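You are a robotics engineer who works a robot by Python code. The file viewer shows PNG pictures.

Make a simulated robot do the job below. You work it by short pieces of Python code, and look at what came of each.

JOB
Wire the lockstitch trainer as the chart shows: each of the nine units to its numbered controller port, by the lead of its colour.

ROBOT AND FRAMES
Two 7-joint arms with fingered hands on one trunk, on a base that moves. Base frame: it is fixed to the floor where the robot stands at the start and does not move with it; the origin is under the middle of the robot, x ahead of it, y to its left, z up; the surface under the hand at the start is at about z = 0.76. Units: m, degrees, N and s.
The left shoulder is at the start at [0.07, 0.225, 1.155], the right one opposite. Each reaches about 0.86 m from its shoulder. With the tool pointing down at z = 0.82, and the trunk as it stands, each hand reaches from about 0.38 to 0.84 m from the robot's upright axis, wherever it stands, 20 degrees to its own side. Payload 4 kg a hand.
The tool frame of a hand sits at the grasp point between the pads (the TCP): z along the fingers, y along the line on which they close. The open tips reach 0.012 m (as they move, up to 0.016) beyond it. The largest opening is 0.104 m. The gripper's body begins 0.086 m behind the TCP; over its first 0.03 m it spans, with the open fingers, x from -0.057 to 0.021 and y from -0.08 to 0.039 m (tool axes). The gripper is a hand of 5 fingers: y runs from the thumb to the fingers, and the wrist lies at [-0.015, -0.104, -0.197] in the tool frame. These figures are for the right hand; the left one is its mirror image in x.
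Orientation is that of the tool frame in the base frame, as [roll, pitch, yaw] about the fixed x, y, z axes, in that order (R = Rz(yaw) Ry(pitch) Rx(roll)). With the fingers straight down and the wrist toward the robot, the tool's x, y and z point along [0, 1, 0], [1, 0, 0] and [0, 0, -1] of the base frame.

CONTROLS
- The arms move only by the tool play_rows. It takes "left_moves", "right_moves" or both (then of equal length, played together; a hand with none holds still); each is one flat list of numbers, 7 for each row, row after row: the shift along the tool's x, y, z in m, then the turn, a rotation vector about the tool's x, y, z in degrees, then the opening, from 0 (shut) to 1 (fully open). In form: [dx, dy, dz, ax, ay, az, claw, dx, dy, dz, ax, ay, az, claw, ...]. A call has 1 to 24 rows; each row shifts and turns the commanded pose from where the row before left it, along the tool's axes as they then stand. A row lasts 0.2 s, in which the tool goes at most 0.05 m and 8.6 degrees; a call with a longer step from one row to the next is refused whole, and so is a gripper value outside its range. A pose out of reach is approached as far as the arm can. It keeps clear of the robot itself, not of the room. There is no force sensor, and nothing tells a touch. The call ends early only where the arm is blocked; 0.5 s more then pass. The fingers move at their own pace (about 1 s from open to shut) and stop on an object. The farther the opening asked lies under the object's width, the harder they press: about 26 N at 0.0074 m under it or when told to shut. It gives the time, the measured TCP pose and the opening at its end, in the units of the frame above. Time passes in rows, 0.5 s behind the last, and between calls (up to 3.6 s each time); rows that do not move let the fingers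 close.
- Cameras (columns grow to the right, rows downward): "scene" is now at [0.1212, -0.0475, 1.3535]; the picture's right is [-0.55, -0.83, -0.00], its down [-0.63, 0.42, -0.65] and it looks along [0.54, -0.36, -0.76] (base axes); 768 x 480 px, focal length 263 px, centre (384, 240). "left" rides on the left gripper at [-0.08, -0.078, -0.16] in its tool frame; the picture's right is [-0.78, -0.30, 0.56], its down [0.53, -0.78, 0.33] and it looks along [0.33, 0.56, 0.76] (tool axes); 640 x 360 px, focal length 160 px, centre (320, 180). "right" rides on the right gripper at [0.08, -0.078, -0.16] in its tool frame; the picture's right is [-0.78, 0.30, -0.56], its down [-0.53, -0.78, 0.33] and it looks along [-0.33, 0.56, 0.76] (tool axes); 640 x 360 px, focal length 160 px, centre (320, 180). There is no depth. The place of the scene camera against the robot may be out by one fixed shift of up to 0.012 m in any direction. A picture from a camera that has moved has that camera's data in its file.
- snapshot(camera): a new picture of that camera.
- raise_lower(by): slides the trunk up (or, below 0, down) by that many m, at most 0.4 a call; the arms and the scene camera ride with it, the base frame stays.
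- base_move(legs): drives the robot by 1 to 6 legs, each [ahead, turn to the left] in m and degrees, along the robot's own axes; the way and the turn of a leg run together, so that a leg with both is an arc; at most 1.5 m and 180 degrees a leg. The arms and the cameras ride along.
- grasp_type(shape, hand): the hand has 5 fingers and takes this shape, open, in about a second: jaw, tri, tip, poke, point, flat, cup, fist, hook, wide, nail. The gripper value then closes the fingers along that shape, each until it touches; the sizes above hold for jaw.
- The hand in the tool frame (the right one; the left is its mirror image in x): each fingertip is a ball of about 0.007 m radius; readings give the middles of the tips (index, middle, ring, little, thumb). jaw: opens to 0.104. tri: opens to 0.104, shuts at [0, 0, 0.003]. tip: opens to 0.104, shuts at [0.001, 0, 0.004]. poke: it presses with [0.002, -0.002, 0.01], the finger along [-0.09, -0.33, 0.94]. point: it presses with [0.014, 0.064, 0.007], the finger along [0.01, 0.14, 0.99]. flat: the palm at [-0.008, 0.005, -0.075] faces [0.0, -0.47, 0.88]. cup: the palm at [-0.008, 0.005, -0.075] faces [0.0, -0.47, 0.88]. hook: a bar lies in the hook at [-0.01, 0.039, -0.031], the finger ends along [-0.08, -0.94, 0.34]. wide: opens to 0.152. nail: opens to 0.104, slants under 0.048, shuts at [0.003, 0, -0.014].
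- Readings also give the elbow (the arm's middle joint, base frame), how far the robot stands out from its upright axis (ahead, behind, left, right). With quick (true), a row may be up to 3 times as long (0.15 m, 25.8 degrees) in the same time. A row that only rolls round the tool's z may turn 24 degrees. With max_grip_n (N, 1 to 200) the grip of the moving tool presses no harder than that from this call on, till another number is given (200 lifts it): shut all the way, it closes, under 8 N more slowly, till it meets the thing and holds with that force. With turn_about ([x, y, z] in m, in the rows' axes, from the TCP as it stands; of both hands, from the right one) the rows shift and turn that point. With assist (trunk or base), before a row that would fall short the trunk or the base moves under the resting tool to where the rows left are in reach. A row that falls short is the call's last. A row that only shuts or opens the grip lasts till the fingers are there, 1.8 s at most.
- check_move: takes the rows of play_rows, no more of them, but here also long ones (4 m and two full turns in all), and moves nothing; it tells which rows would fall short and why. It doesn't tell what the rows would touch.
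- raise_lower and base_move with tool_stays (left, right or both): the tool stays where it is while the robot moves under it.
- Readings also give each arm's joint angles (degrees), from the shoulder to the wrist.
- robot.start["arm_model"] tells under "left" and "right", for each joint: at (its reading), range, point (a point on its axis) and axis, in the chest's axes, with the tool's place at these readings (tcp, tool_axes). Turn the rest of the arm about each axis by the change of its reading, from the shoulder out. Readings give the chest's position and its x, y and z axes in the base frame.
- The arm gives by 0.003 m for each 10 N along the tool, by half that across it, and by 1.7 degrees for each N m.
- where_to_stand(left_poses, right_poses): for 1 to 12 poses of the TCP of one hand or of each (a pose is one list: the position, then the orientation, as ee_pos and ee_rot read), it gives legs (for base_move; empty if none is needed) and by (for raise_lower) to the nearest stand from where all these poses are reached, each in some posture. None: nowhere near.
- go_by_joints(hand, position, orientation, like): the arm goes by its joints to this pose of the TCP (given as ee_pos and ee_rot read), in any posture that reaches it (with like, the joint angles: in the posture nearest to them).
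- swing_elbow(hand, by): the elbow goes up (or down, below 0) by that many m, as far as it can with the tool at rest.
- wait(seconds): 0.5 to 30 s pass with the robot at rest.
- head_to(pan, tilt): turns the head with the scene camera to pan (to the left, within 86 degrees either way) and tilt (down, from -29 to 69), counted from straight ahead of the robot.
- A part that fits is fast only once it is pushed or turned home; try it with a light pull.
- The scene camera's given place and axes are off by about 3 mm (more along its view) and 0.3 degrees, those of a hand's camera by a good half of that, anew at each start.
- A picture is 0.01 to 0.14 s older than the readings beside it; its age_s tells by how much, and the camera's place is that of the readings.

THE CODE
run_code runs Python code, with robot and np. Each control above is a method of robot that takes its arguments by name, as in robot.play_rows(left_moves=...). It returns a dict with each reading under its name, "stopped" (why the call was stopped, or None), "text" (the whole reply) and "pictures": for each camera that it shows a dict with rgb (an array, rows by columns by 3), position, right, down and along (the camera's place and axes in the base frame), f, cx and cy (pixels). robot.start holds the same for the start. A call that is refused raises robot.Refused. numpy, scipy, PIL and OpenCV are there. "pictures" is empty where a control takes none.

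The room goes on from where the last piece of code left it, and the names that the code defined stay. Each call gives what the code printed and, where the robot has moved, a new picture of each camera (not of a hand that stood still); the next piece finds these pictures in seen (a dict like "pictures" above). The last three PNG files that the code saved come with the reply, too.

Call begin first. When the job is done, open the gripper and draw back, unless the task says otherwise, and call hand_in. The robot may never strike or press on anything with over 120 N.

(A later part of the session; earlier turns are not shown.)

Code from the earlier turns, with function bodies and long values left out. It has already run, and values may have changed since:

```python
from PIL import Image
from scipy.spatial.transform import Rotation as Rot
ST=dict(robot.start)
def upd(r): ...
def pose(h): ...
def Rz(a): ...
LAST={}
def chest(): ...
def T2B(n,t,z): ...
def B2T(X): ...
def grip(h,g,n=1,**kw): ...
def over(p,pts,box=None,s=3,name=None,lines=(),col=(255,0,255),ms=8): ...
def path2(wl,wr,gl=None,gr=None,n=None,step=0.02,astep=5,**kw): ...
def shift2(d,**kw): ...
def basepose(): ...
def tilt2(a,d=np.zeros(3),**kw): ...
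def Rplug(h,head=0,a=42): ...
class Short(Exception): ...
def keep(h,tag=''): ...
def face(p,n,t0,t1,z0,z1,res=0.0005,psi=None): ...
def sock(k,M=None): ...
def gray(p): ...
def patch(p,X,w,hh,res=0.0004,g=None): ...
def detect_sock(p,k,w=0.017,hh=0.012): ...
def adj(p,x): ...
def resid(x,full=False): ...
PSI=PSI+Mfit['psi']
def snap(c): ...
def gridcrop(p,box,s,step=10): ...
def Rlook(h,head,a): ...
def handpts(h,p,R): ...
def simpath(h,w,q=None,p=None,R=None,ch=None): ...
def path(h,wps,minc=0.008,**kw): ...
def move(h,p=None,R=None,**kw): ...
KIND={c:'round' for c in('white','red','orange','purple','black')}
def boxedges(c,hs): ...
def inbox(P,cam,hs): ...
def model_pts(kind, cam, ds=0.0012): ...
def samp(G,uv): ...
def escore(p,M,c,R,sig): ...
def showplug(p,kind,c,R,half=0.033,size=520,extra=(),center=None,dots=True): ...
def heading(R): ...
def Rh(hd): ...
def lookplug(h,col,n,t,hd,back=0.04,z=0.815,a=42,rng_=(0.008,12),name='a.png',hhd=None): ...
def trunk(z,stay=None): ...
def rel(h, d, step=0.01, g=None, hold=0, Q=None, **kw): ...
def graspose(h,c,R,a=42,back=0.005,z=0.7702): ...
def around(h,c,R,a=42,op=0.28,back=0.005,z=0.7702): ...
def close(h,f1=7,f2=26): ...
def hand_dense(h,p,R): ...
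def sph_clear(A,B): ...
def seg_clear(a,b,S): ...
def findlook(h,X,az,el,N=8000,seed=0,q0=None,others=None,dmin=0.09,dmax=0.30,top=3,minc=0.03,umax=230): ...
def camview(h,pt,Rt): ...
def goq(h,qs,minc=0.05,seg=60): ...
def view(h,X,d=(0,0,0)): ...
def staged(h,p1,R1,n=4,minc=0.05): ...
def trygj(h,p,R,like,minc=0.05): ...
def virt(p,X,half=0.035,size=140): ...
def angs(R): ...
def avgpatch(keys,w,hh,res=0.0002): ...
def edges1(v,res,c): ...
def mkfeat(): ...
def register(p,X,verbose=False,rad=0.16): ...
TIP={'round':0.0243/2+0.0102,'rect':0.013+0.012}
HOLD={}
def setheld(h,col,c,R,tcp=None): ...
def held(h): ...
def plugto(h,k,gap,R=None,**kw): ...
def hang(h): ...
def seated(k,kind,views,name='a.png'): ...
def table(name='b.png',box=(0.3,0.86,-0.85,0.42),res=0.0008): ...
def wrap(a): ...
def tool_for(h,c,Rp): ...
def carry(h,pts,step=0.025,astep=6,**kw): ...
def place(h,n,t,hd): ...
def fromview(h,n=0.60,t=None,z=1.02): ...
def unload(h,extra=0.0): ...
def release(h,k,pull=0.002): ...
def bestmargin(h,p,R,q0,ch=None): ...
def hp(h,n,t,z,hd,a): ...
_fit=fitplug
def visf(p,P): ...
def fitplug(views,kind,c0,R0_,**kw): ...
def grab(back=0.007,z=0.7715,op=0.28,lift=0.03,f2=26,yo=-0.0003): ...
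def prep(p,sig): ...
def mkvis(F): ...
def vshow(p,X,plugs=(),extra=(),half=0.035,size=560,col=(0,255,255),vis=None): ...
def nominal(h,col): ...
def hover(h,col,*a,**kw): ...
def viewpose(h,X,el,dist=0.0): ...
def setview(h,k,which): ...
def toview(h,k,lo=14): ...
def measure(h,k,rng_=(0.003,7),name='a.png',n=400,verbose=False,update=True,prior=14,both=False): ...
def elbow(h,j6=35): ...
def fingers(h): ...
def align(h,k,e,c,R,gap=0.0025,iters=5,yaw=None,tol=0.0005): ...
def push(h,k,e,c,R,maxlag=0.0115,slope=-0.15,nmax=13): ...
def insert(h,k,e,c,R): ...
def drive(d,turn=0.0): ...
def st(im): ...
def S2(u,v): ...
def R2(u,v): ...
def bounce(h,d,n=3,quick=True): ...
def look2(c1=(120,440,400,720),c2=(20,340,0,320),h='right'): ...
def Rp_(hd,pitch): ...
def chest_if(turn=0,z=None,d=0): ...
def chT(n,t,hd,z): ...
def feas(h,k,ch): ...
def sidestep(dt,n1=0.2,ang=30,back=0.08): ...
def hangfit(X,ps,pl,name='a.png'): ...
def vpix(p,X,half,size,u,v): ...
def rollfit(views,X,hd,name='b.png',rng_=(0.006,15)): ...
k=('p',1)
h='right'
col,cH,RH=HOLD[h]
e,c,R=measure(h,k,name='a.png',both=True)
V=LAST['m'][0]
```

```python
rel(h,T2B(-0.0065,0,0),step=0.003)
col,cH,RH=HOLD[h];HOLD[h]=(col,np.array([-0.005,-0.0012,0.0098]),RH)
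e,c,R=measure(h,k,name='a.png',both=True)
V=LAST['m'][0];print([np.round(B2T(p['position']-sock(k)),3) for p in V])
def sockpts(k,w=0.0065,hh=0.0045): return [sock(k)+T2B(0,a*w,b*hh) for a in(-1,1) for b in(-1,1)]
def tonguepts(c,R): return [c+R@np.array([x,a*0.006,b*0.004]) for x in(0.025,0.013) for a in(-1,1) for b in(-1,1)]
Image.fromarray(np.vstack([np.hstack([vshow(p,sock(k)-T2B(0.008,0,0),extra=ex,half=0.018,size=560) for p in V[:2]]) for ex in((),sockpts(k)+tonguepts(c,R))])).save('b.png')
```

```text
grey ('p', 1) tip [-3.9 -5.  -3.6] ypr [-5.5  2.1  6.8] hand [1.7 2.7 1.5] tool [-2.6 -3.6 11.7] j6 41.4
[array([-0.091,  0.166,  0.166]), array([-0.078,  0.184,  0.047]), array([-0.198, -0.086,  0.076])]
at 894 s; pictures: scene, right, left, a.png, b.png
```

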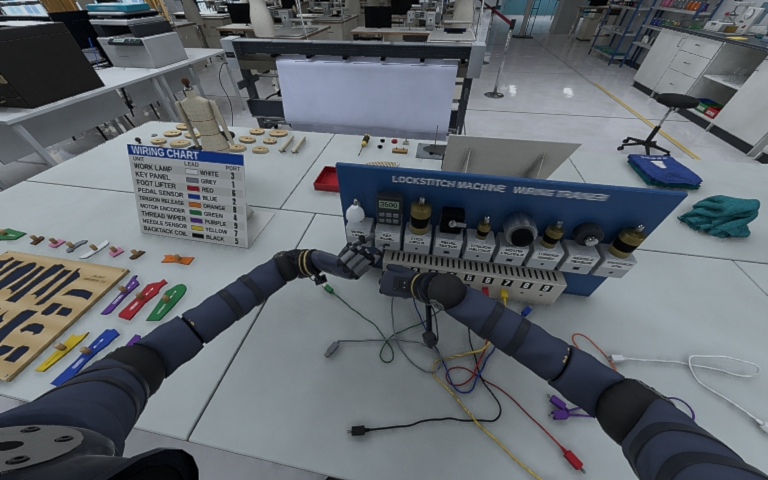

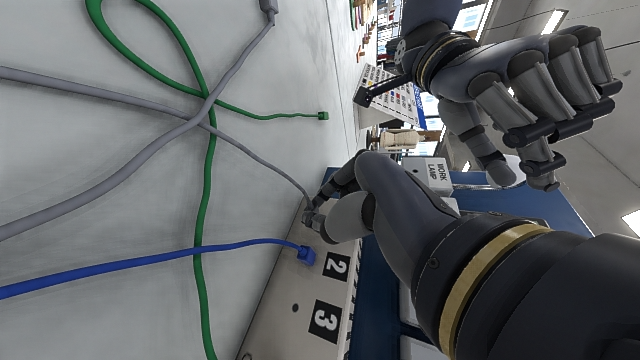

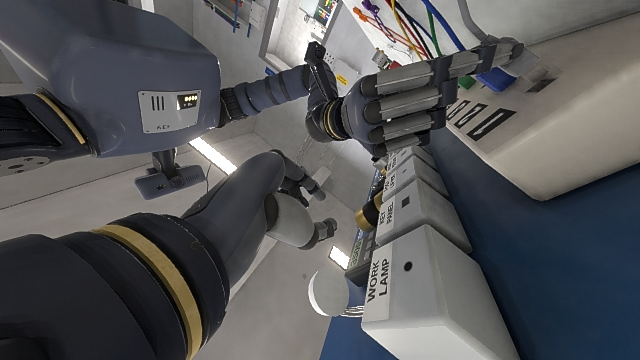

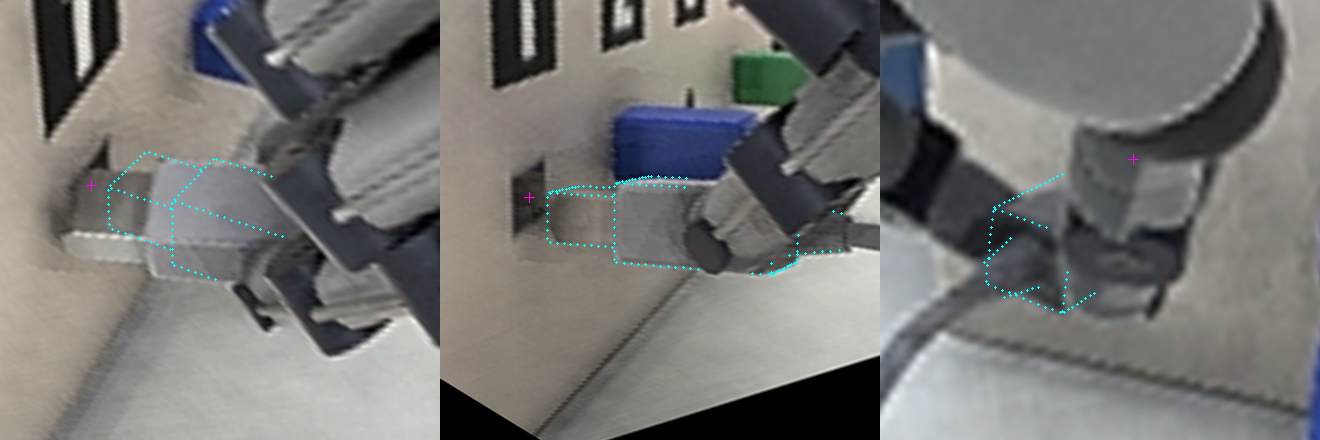

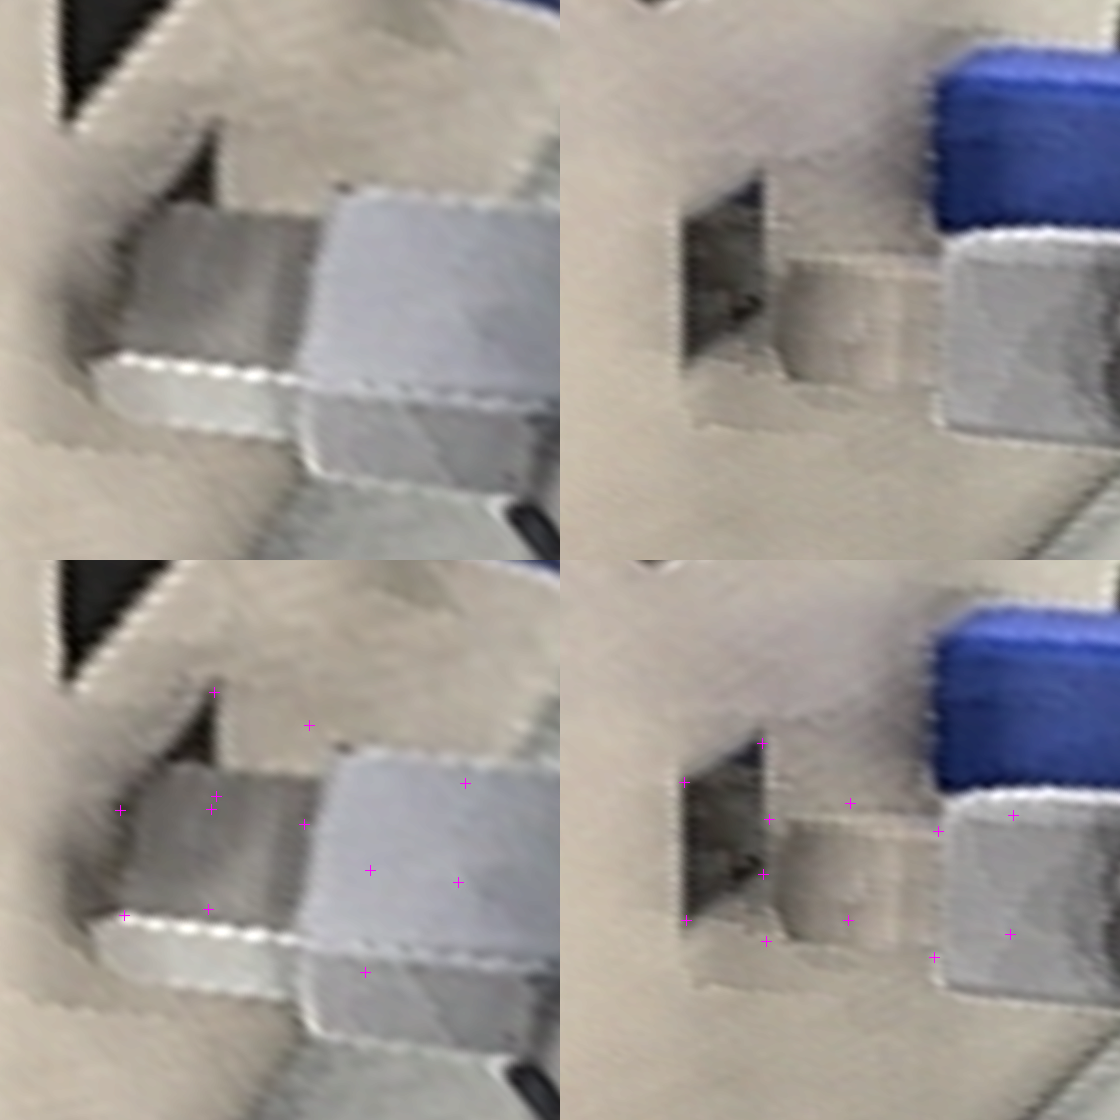

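```python
ims=[]
for i in range(3):
    pl=snap('left');pr=snap('right');print(ST['right_grip_width'],ST['right_fingertips'][0],ST['right_fingertips'][4],np.round(B2T(pose(h)[0]-sock(k))*1000,1))
    ims.append(np.vstack([vshow(p,sock(k)-T2B(0.025,0,0),half=0.035,size=450) for p in(pl,pr)]))
    upd(robot.wait(seconds=0.5))
Image.fromarray(np.hstack(ims)).save('a.png')
```

```text
0.007 [0.0009, 0.009, 0.0033] [0.0058, -0.0134, 0.0039] [-38.4   0.5   4.8]
0.007 [0.0009, 0.009, 0.0033] [0.0048, -0.014, 0.0035] [-38.4   0.5   4.8]
0.0064 [0.0009, 0.009, 0.0033] [0.0005, -0.0132, 0.0027] [-38.4   0.5   4.8]
at 896 s; pictures: scene, a.png
```

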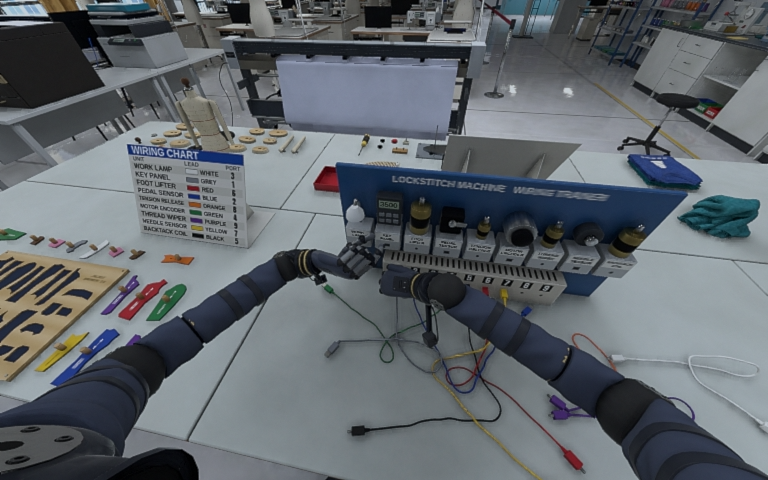

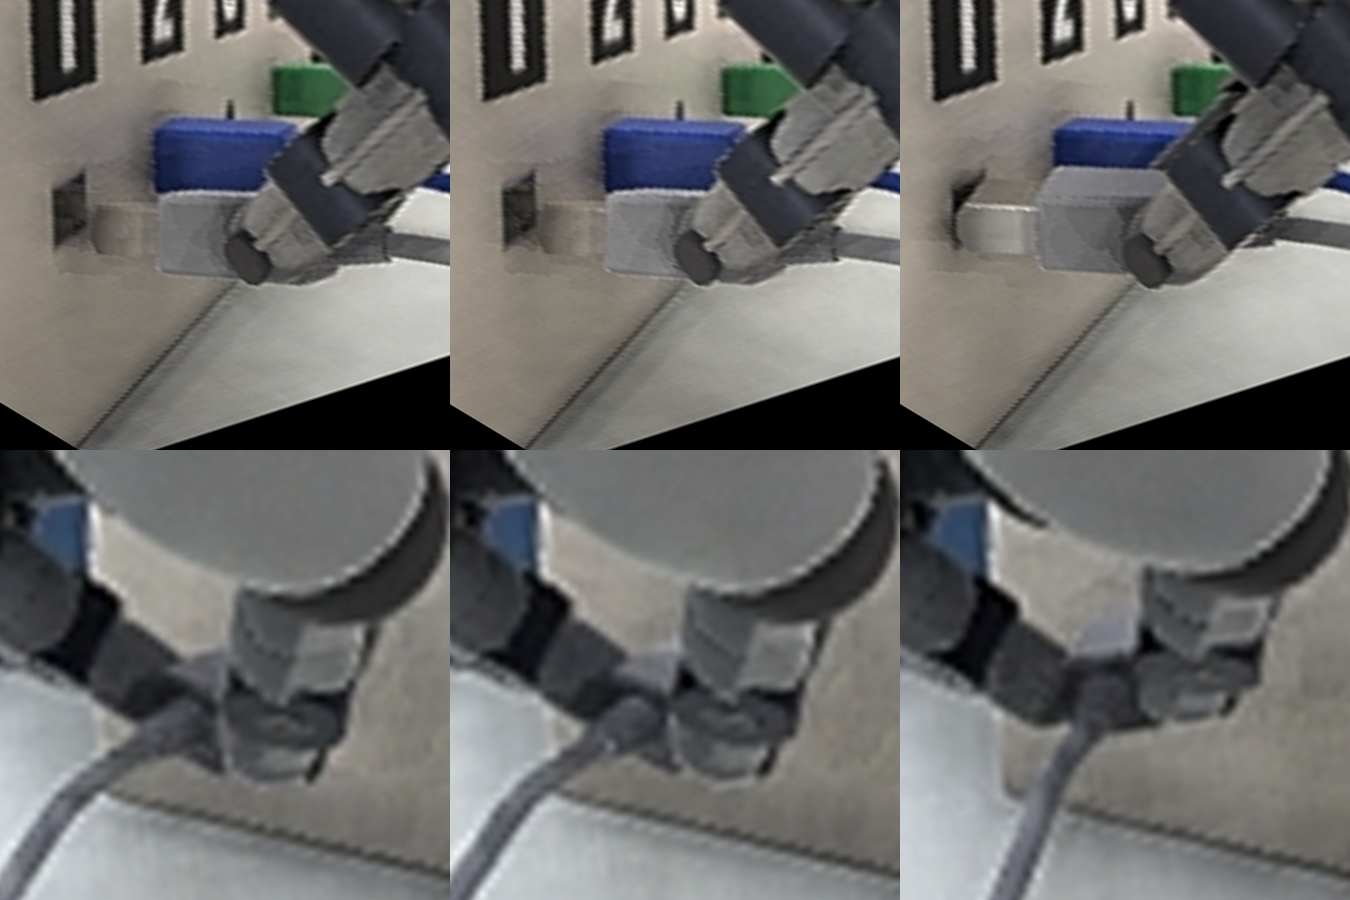

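```python
rel(h,T2B(-0.01,0,0),step=0.005,max_grip_n=14)
for i in range(8):
    r=grip(h,0,n=1);print(ST['right_grip_width'],ST['right_fingertips'][0],ST['right_fingertips'][1],ST['right_fingertips'][4])
pl=snap('left');pr=snap('right')
Image.fromarray(np.hstack([vshow(p,sock(k)-T2B(0.035,0,0),half=0.035,size=550) for p in(pl,pr)])).save('a.png')
```

```text
0.0077 [0.0128, 0.0069, 0.0042] [-0.0088, -0.0017, -0.0589] [-0.0022, -0.0118, 0.0018]
0.0074 [0.0017, 0.0107, 0.0051] [-0.0088, -0.0017, -0.0589] [0.0037, -0.0128, 0.003]
0.0081 [0.0008, 0.0088, 0.0036] [-0.0077, -0.0022, -0.0583] [0.0058, -0.0138, 0.0034]
0.0081 [0.0069, 0.0098, 0.0054] [-0.0092, -0.0022, -0.0581] [0.0004, -0.0131, 0.0034]
0.0078 [0.001, 0.009, 0.0037] [-0.0081, -0.0026, -0.0582] [0.0048, -0.0137, 0.0025]
0.0072 [0.0034, 0.0103, 0.0047] [-0.0099, -0.0023, -0.0583] [0.0032, -0.0142, 0.0027]
0.0071 [0.0017, 0.01, 0.004] [-0.0099, -0.0023, -0.0583] [0.0032, -0.0142, 0.0027]
0.0071 [0.0033, 0.0099, 0.0052] [-0.0099, -0.0023, -0.0583] [0.0032, -0.0142, 0.0027]
at 904 s; pictures: scene, right, a.png
```

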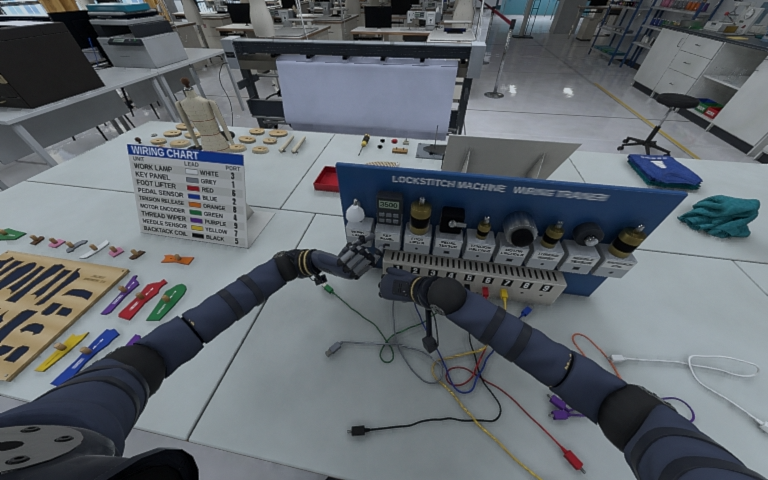

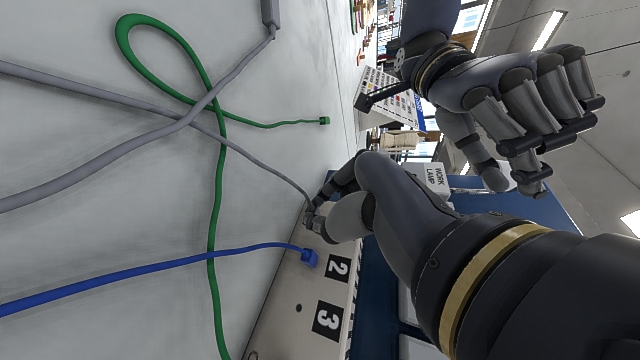

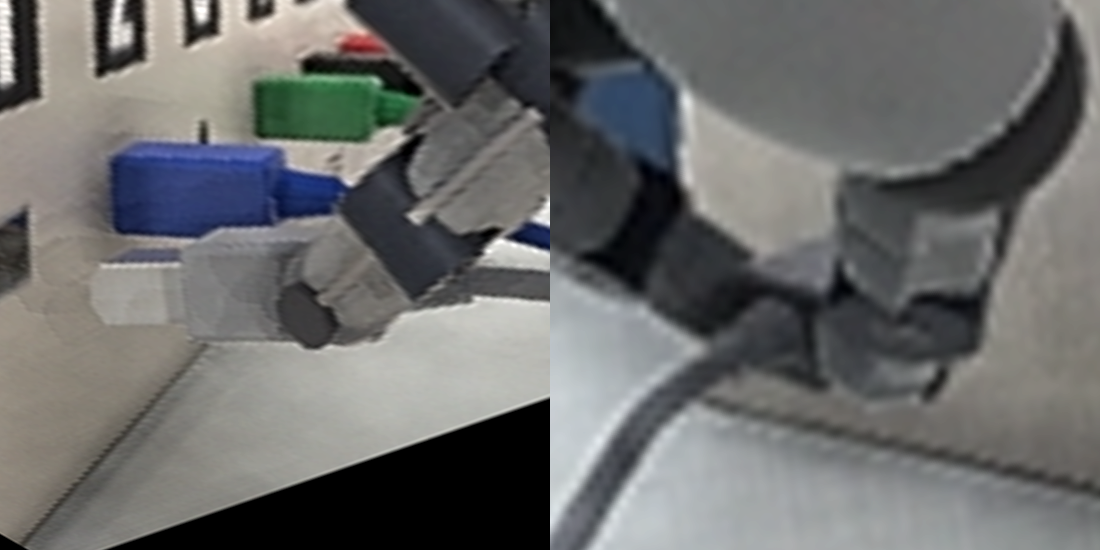

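```python
HOLD[h]=('grey',np.array([-0.004,-0.0012,0.0098]),Rplug(h,0).T@Rh(0))
carry(h,[(0.70,0.05,0.80,5)],step=0.015)
place(h,0.70,0.05,5)
for i in range(3):
    r=grip(h,0.27,n=1);print(ST['right_grip_width'],ST['right_fingertips'][0],ST['right_fingertips'][4])
hover(h,'grey',0.70,0.05,5,fwd=0.02,via=False,rng_=(0.01,20))
```

```text
0.0286 [-0.0005, 0.0222, 0.004] [-0.0004, -0.0221, 0.0024]
0.0286 [-0.0005, 0.0222, 0.004] [-0.0004, -0.0221, 0.0024]
0.0286 [-0.0005, 0.0222, 0.004] [-0.0004, -0.0221, 0.0024]
grey at [0.6969 0.0519 0.7664] heading -3.6 q [36.0, 18.6, -64.1, 98.7, -151.7, 45.8, 138.6]
at 912 s; pictures: scene, right, a.png
```

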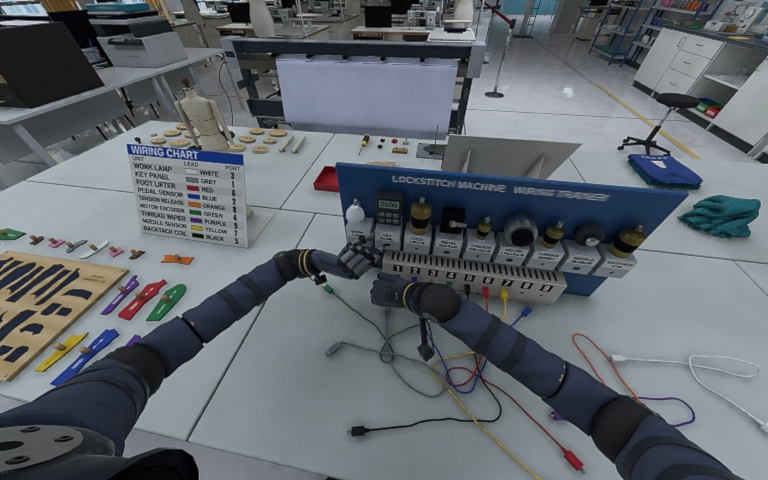

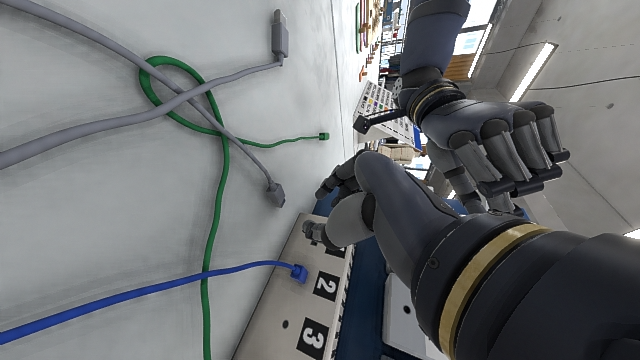

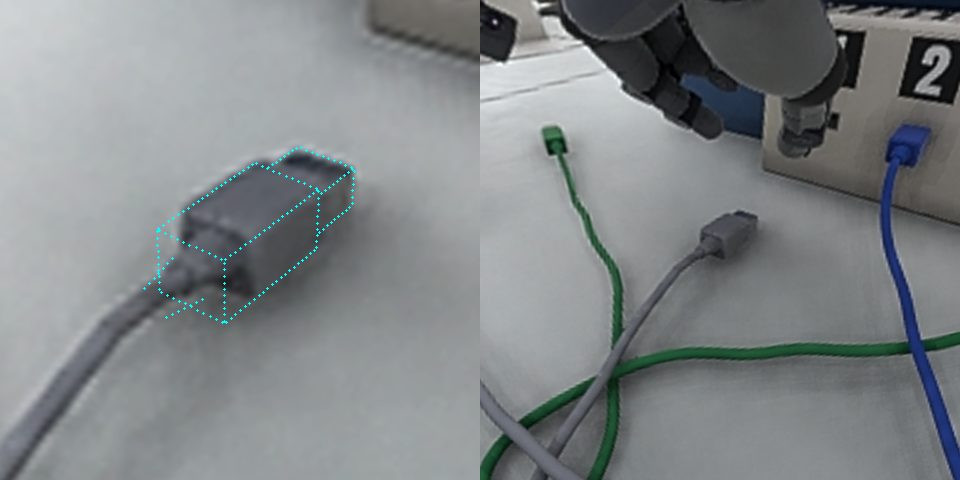

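```python
def refit(others,name='a.png',rng_=(0.008,12),dc=(0,0,0)):
    h_,col,c,Rp,rev,a,pic=LAST['hov'];P=[pic]+others;c=c+T2B(*dc)
    c,Rp=_fit([virt(p,c,0.04,110) for p in P],KIND[col],c,Rp,rng_=rng_,n=500)
    print(col,'at',B2T(c),'heading %.1f'%heading(Rp));LAST['hov']=(h_,col,c,Rp,rev,a,pic)
    Image.fromarray(np.hstack([vshow(p,c,[(KIND[col],c,Rp)],half=0.04,size=480) for p in P])).save(name)
pl=snap('left');refit([pl])
```

```text
grey at [0.6967 0.0519 0.7664] heading -3.3
at 912 s; pictures: a.png
```

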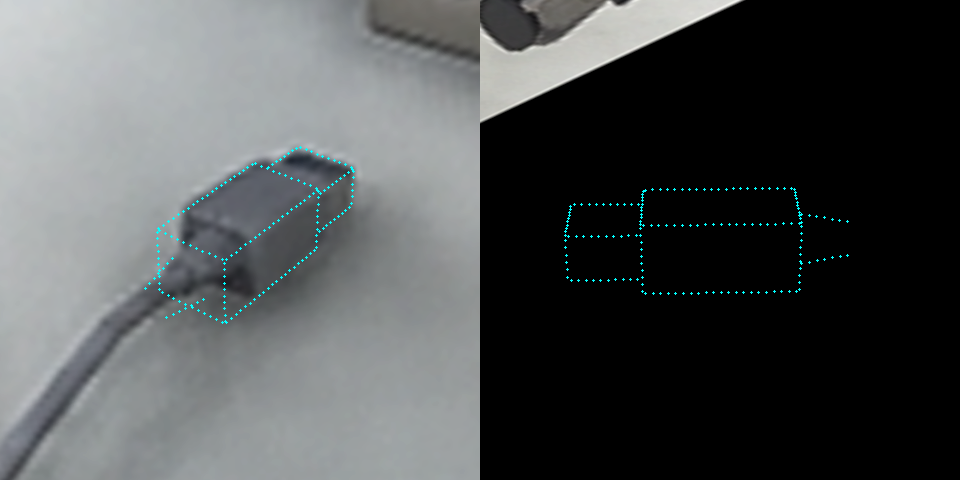

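```python
c=LAST['hov'][2]
pv,Rv=viewpose('left',c+T2B(0.0,0,0.0),35,0.05)
move('left',pv,Rv,step=0.025)
pl=snap('left');refit([pl])
```

```text
grey at [0.6985 0.0521 0.7664] heading -3.1
at 913 s; pictures: scene, left, a.png
```

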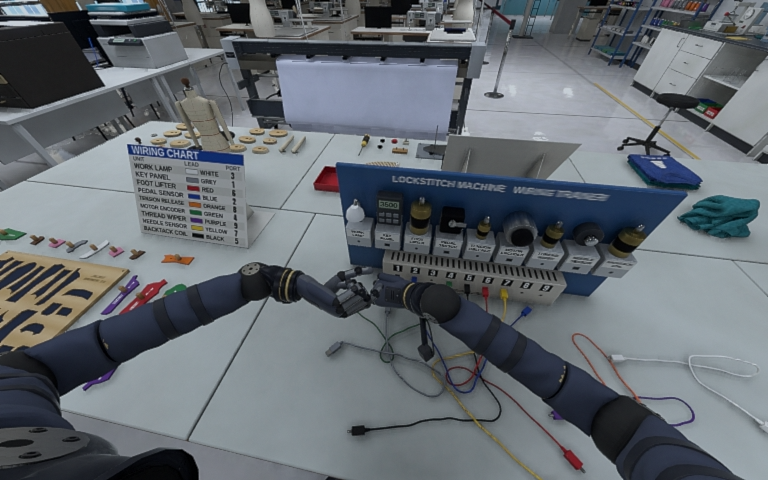

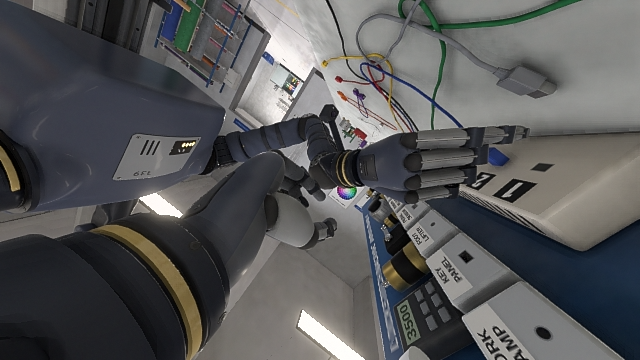

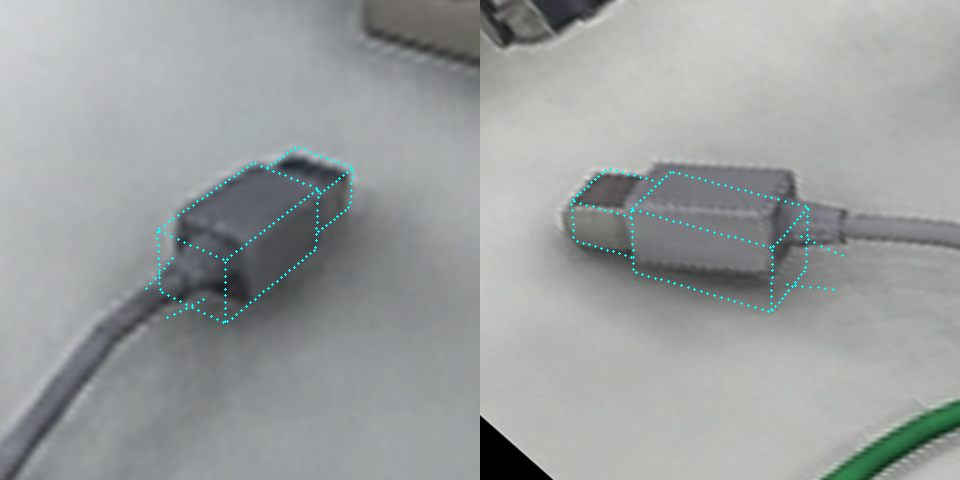

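```python
def refit6(others,name='a.png',rng_=(0.004,12),pitch0=8,n=400):
    h_,col,c,Rp,rev,a,pic=LAST['hov'];P=[pic]+others
    Rp=Rh(heading(Rp))@Rot.from_euler('y',pitch0,degrees=True).as_matrix();c=np.r_[c[:2],0.7664+0.015*np.sin(np.radians(pitch0))]
    c,Rp=_fit([virt(p,c,0.04,110) for p in P],KIND[col],c,Rp,free=range(6),rng_=rng_,n=n,prior=5)
    print(col,'at',B2T(c),'ypr',angs(Rp));LAST['hov']=(h_,col,c,Rp,rev,a,pic)
    Image.fromarray(np.hstack([vshow(p,c,[(KIND[col],c,Rp)],half=0.04,size=480) for p in P])).save(name)
def grab6(back=0.006,up=0.005,op=0.28,lift=0.03,f2=26,yo=-0.0003,a=None):
    h,col,c,Rp,rev,a0,pic=LAST['hov'];a=a0 if a is None else a
    hd,pit,rol=Rot.from_matrix(Rz(-PSI)@Rp).as_euler('ZYX',degrees=True)
    Rq=Rh(hd)@Rot.from_euler('y',pit,degrees=True).as_matrix()
    Rt=Rq@Rh(0).T@Rplug(h,0,a);p=c+Rq@np.array([-back,0,up])+Rt[:,1]*yo;p[2]=max(p[2],0.7712)
    move(h,p+[0,0,0.03],Rt,g=op,step=0.02)
    e=p+[0,0,0.03]-pose(h)[0];rel(h,e*0.6+[0,0,-0.022],step=0.012)
    e=p+[0,0,0.008]-pose(h)[0];rel(h,e*0.5+[0,0,-0.008],step=0.004)
    print('around err mm',np.round(B2T(pose(h)[0]-p)*1000,1))
    p0=snap(h);close(h,f2=f2);setheld(h,col,c,Rp,(p,Rt))
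    rel(h,[0,0,lift],step=0.008);p1=snap(h);c1,R1=held(h)
    print(ST[h+'_grip_width'],ST[h+'_fingertips'][0],ST[h+'_fingertips'][4])
    im=np.hstack([vshow(pic,c,[(KIND[col],c,Rp)],size=360),vshow(p0,c,[(KIND[col],c,Rp)],size=360),vshow(p1,c1,[(KIND[col],c1,R1)],size=360)])
    Image.fromarray(im).save('a.png')
refit6([pl],name='b.png',pitch0=10)
```

```text
grey at [0.7    0.0503 0.7687] ypr [ 3.1  9.8 -4.9]
at 913 s; pictures: b.png
```

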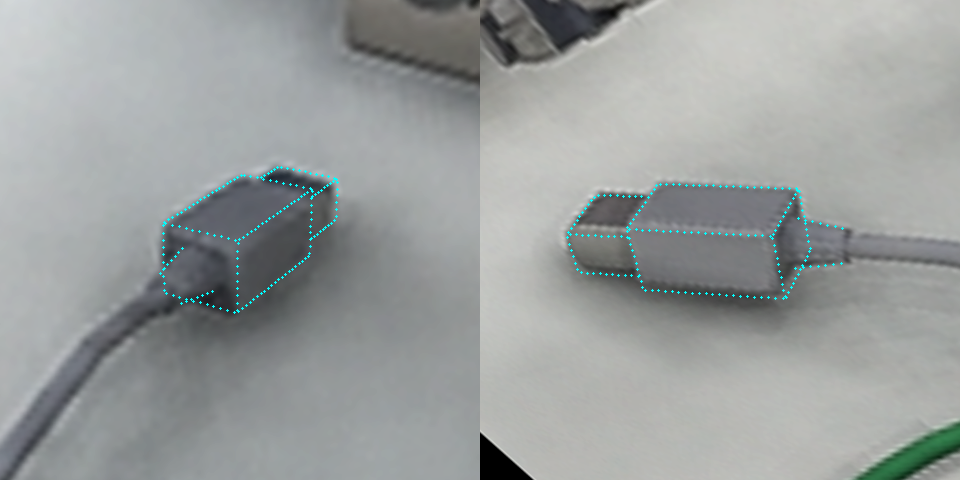

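```python
setview('left',k,'lo')
grab6(back=0.006)
for i in range(3):
    r=grip(h,0,n=1);print(ST['right_grip_width'],ST['right_fingertips'][0],ST['right_fingertips'][4])
```

```text
around err mm [-1.9 -0.2 -0.5]
closed 0.0096 0.0086 [0.0013, 0.0113, 0.0042] [-0.0002, -0.0106, 0.0027]
0.0081 [0.0013, 0.0113, 0.0042] [-0.0002, -0.0106, 0.0027]
0.0081 [0.0013, 0.0113, 0.0042] [-0.0002, -0.0106, 0.0027]
0.0081 [0.0013, 0.0113, 0.0042] [-0.0002, -0.0106, 0.0027]
0.0081 [0.0013, 0.0113, 0.0042] [-0.0002, -0.0106, 0.0027]
at 922 s; pictures: scene, right, left, a.png
```

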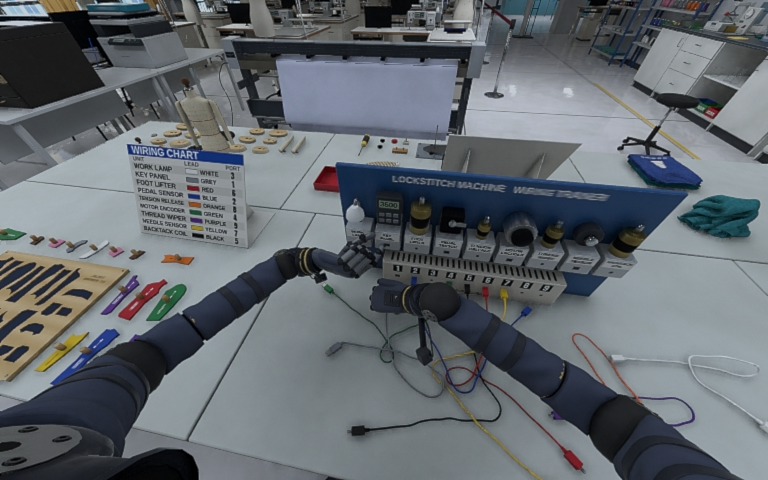

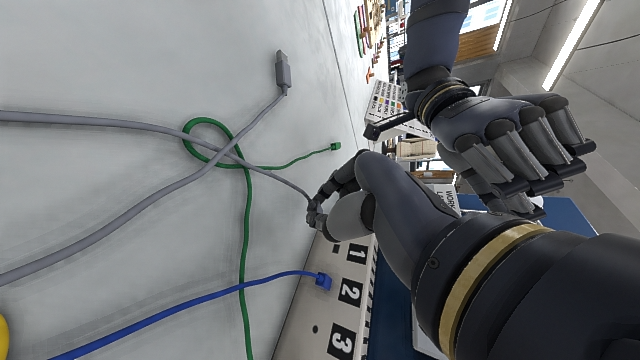

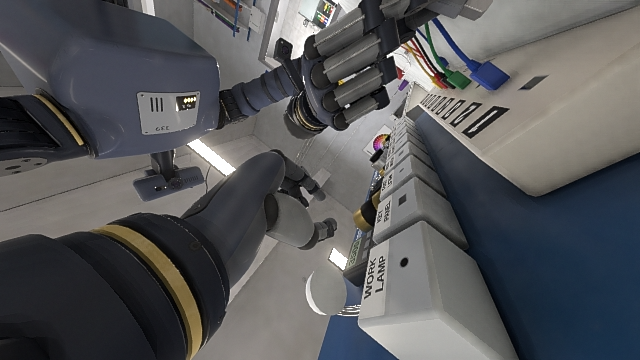

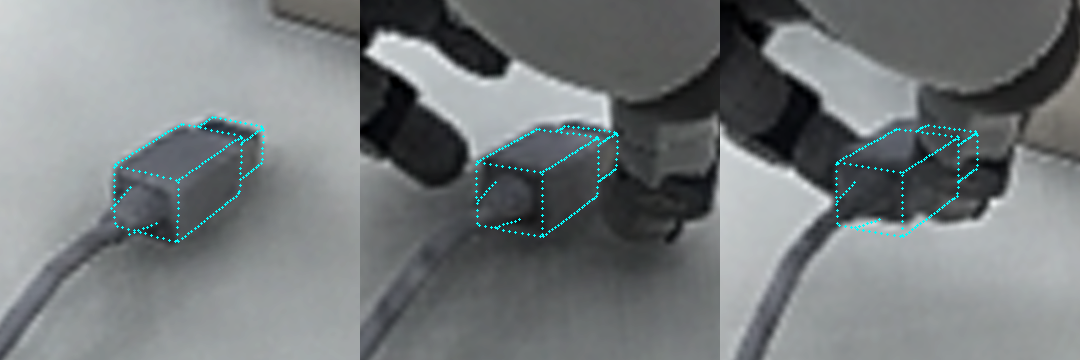

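```python
plugto(h,k,0.009,step=0.012,minc=0.002)
e,c,R=measure(h,k,name='a.png',both=True)
print(ST['right_grip_width'],ST['right_fingertips'][0],ST['right_fingertips'][4])
```

```text
grey ('p', 1) tip [-7.6 -1.1  2.5] ypr [-2.3 -1.2  2.3] hand [0.1 0.  4.9] tool [-2.4  0.3  8.4] j6 39.6
0.0081 [0.0013, 0.0113, 0.0042] [0.002, -0.0105, 0.0033]
at 925 s; pictures: scene, right, left, a.png
```

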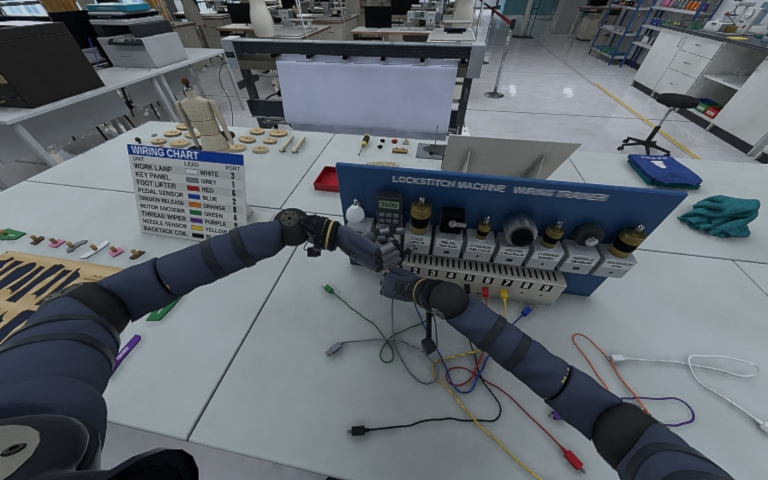

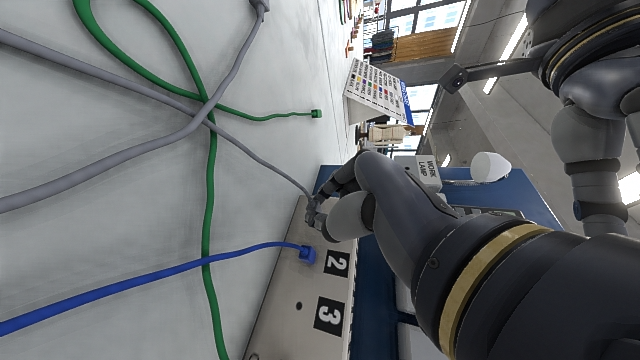

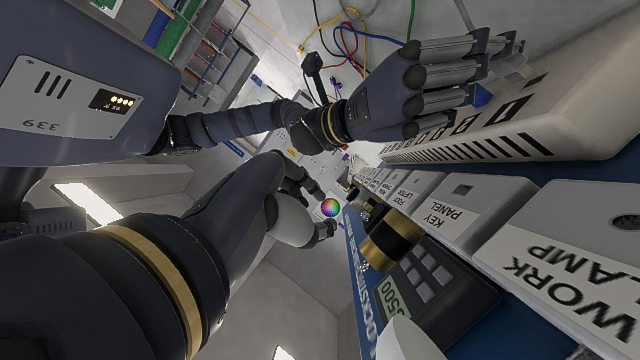

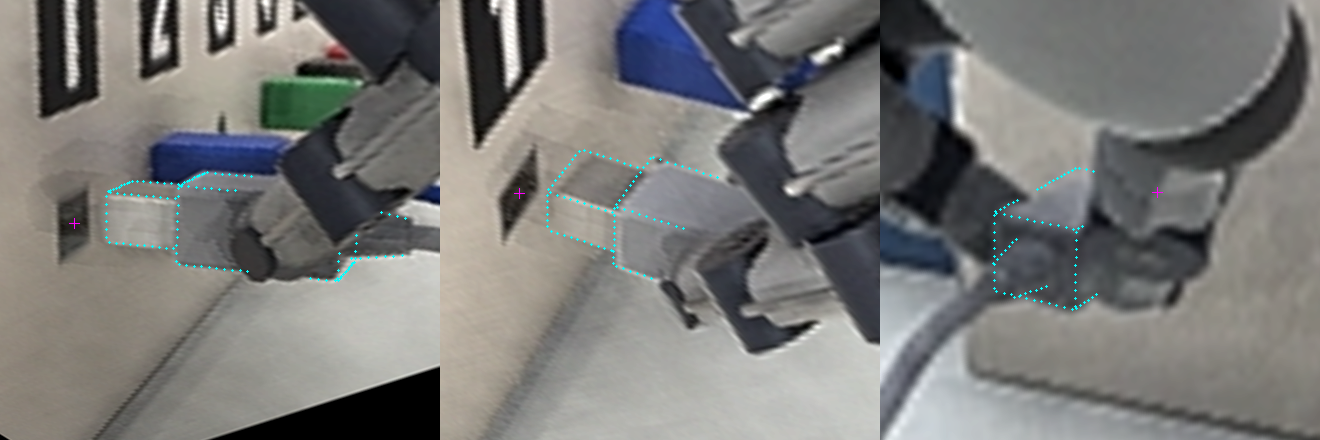

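```python
e,c,R=align(h,k,e,c,R)
def zoom(k,c,R,name='b.png',kind='rect'):
    V=LAST['m'][0];ex=(sockpts(k)+tonguepts(c,R)) if kind=='rect' else [sock(k),c+R[:,0]*TIP[kind]]
    Image.fromarray(np.hstack([vshow(p,sock(k)-T2B(0.008,0,0),extra=ex,half=0.018,size=560) for p in V[:2]])).save(name)
zoom(k,c,R);print(ST['right_grip_width'],ST['right_fingertips'][0],ST['right_fingertips'][4])
```

```text
grey ('p', 1) tip [-2.7  1.3  0.3] ypr [ 3.8  0.2 -2.7] hand [2.3 1.2 3.1] tool [-2.4  0.6  7.2] j6 39.8
grey ('p', 1) tip [-3.4 -1.5 -0.1] ypr [-1.2 -0.2 -1.2] hand [0.6 0.5 4.7] tool [-1.9 -0.2  6.6] j6 38.9
grey ('p', 1) tip [-0.   0.8  0.5] ypr [ 2.5  1.3 -5.2] hand [0.7 0.6 4.7] tool [-3.7  0.6  9.2] j6 39.0
grey ('p', 1) tip [-3.7  2.4  1.1] ypr [ 4.2 -1.6 -2. ] hand [-0.7 -0.1  7.8] tool [-3.5  0.3  8.2] j6 35.5
grey ('p', 1) tip [0.  1.5 0.7] ypr [ 4.2 -3.1  3.3] hand [-2.9  1.1  9. ] tool [-5.5  1.1  9.7] j6 36.3
0.0078 [0.001, 0.0106, 0.003] [-0.0014, -0.0123, 0.0023]
at 936 s; pictures: scene, right, left, a.png, b.png
```

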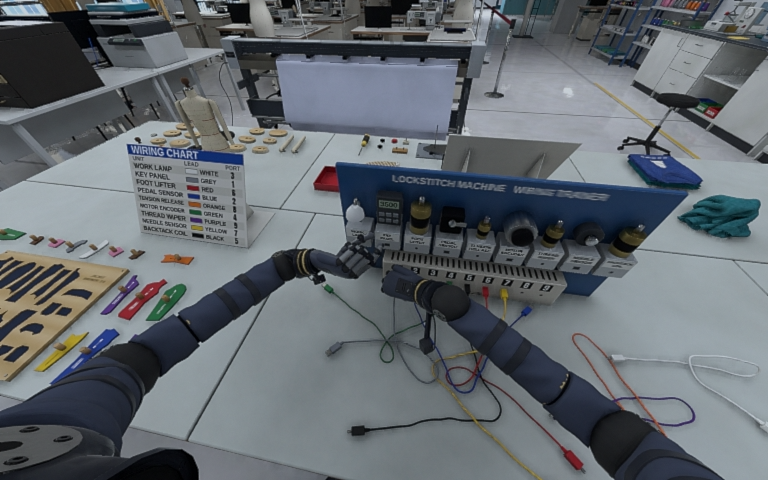

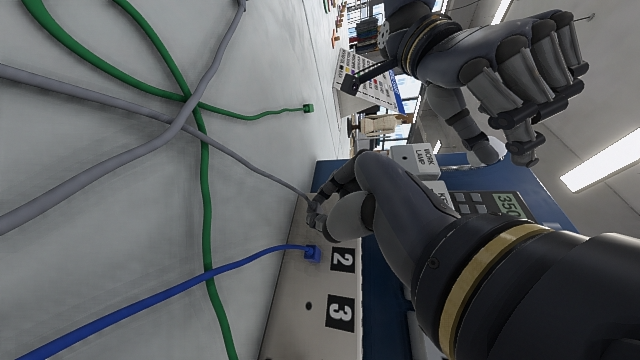

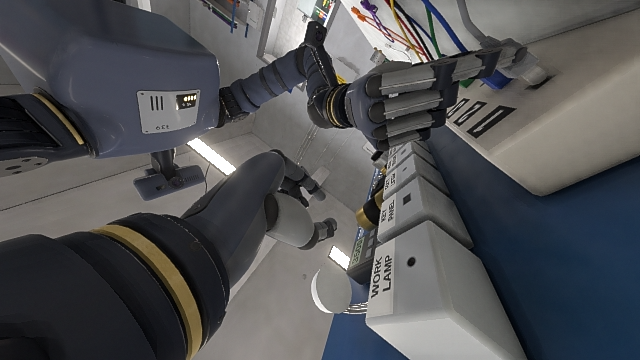

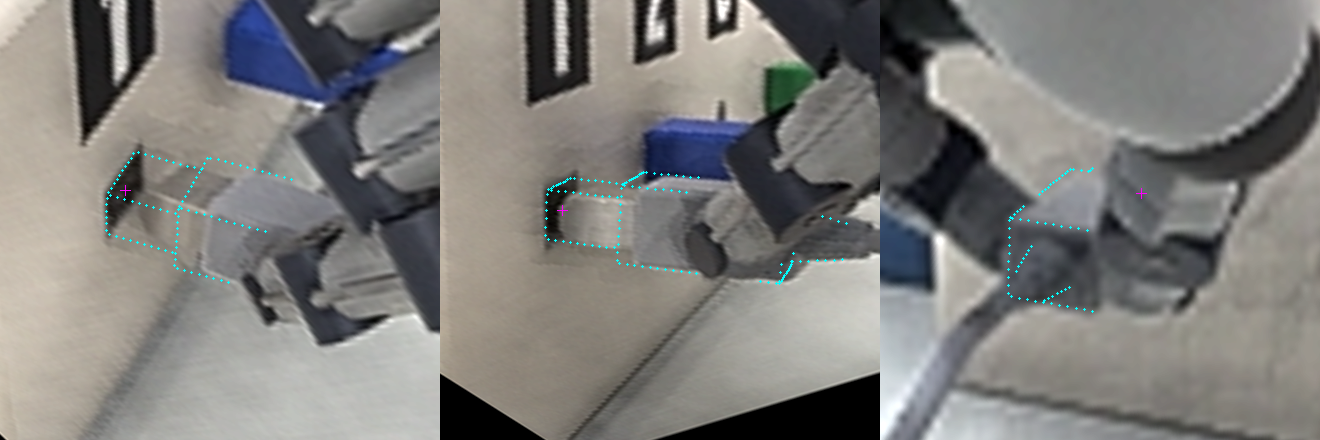

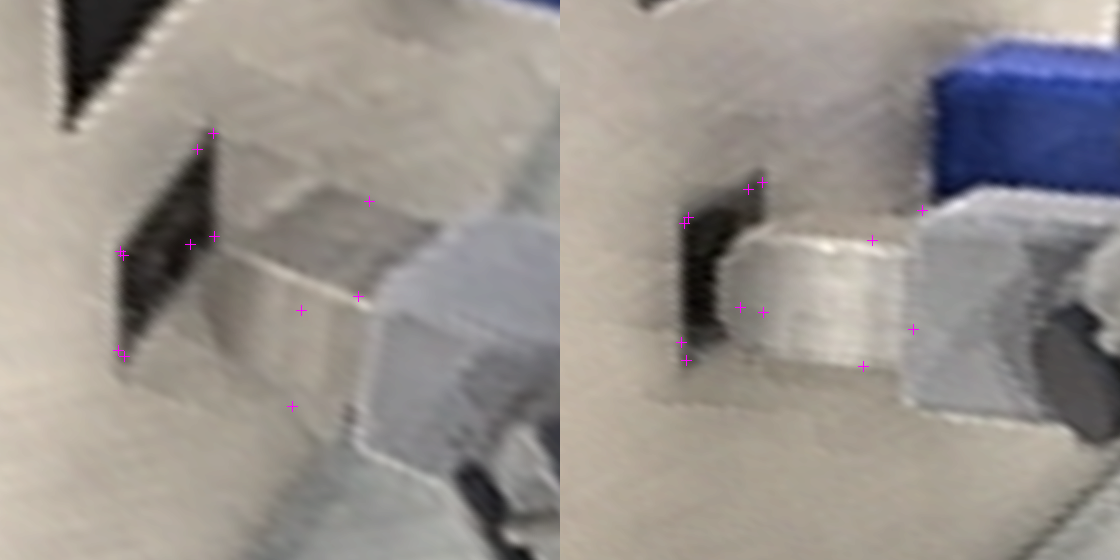

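```python
rel(h,T2B(-0.006,0,0),step=0.003)
ims=[]
for i in range(6):
    pl=snap('left');print(ST['time'] if 'time' in ST else '',ST['right_grip_width'],ST['right_fingertips'][0],ST['right_fingertips'][4])
    ims.append(vshow(pl,sock(k)-T2B(0.022,0,0),half=0.028,size=420))
    upd(robot.wait(seconds=0.5))
Image.fromarray(np.vstack([np.hstack(ims[:3]),np.hstack(ims[3:])])).save('a.png')
```

```text
0.0078 [0.001, 0.0106, 0.003] [-0.0014, -0.0123, 0.0023]
 0.0078 [0.001, 0.0106, 0.003] [-0.0014, -0.0123, 0.0023]
 0.0076 [-0.0002, 0.0115, 0.0044] [0.0004, -0.012, 0.0034]
 0.0081 [-0.0002, 0.0115, 0.0044] [0.0037, -0.0118, 0.0029]
 0.0078 [-0.0002, 0.0115, 0.0044] [0.0027, -0.0119, 0.0029]
 0.0078 [-0.0002, 0.0115, 0.0044] [0.0027, -0.0119, 0.0029]
at 940 s; pictures: scene, right, a.png
```

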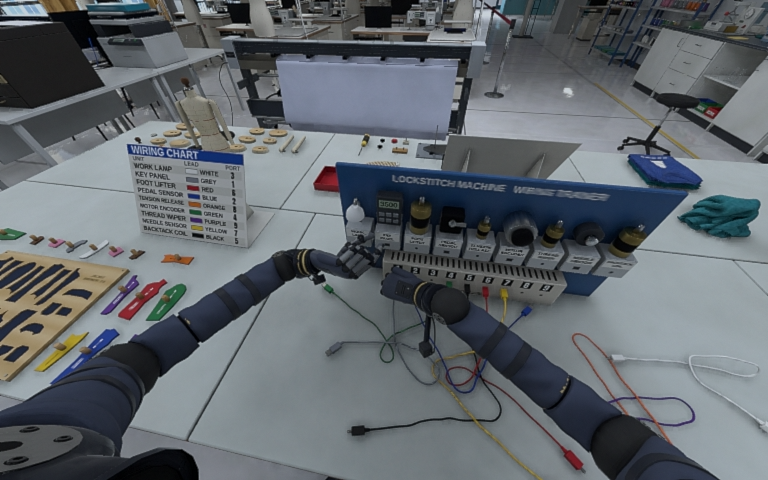

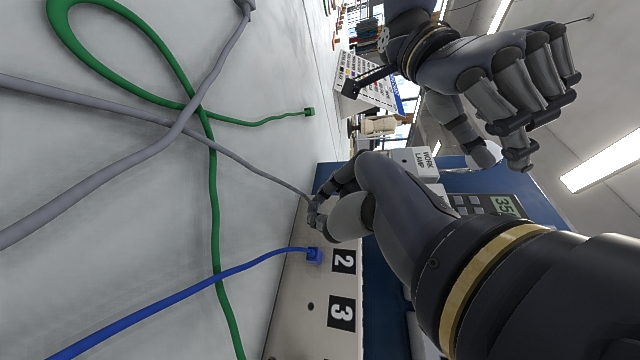

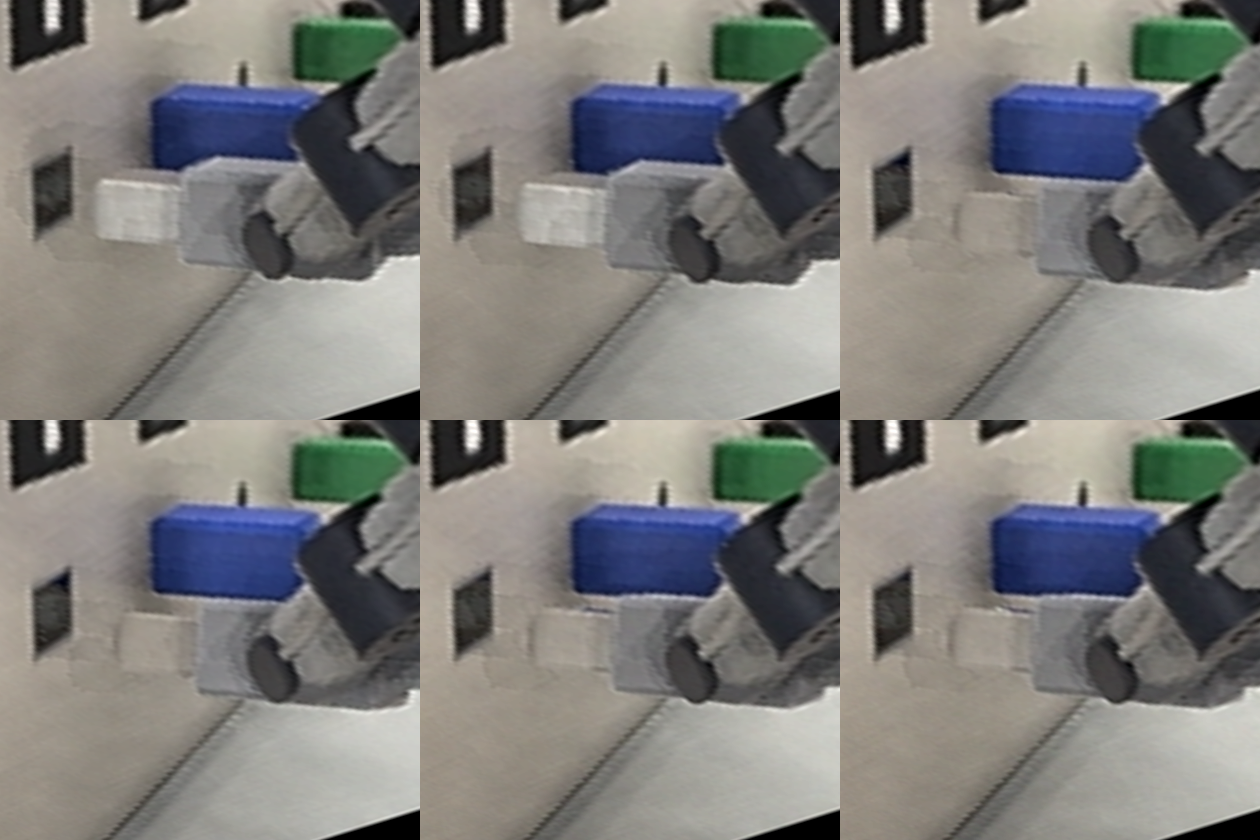

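```python
rel(h,T2B(-0.008,0,0),step=0.004)
def steady(h,n=7):
    X=[]
    for i in range(n):
        upd(robot.wait(seconds=0.5));X.append([ST[h+'_grip_width'],ST[h+'_fingertips'][0][0],ST[h+'_fingertips'][4][0],ST[h+'_fingertips'][0][1],ST[h+'_fingertips'][4][1]])
    X=np.array(X)*1000;print('w',X[:,0],'\n ix',X[:,1],'\n tx',X[:,2],'\n iy',X[:,3],'\n ty',X[:,4])
for f in(200,18,10):
    grip(h,0,n=1,max_grip_n=f);print('f',f);steady(h,6)
pl=snap('left');pr=snap('right')
Image.fromarray(np.hstack([vshow(p,held(h)[0],half=0.035,size=550) for p in(pl,pr)])).save('a.png')
```

```text
f 200
w [7.7 7.8 7.8 7.8 7.8 7.2] 
 ix [-0.2 -0.2 -0.2 -0.2 -0.2 -0.2] 
 tx [-0.6  3.6  2.9  2.9  2.9 -4.3] 
 iy [11.5 11.5 11.5 11.5 11.5 11.5] 
 ty [-12.1 -12.1 -12.7 -12.7 -12.7 -10.6]
f 18
w [8.5 8.2 8.2 8.2 8.2 8.2] 
 ix [0.5 1.6 1.6 1.6 1.6 1.6] 
 tx [2.3 0.5 0.5 0.5 0.5 0.5] 
 iy [11.6 11.1 11.1 11.1 11.1 11.1] 
 ty [-11.3 -12.4 -12.4 -12.4 -12.4 -12.4]
f 10
w [8.9 9.8 9.8 9.8 9.8 9.8] 
 ix [1.8 0.9 0.9 0.9 0.9 0.9] 
 tx [1.8 1.8 1.8 1.8 1.8 1.8] 
 iy [11.6 12.1 12.1 12.1 12.1 12.1] 
 ty [-13. -13. -13. -13. -13. -13.]
at 952 s; pictures: scene, right, a.png
```

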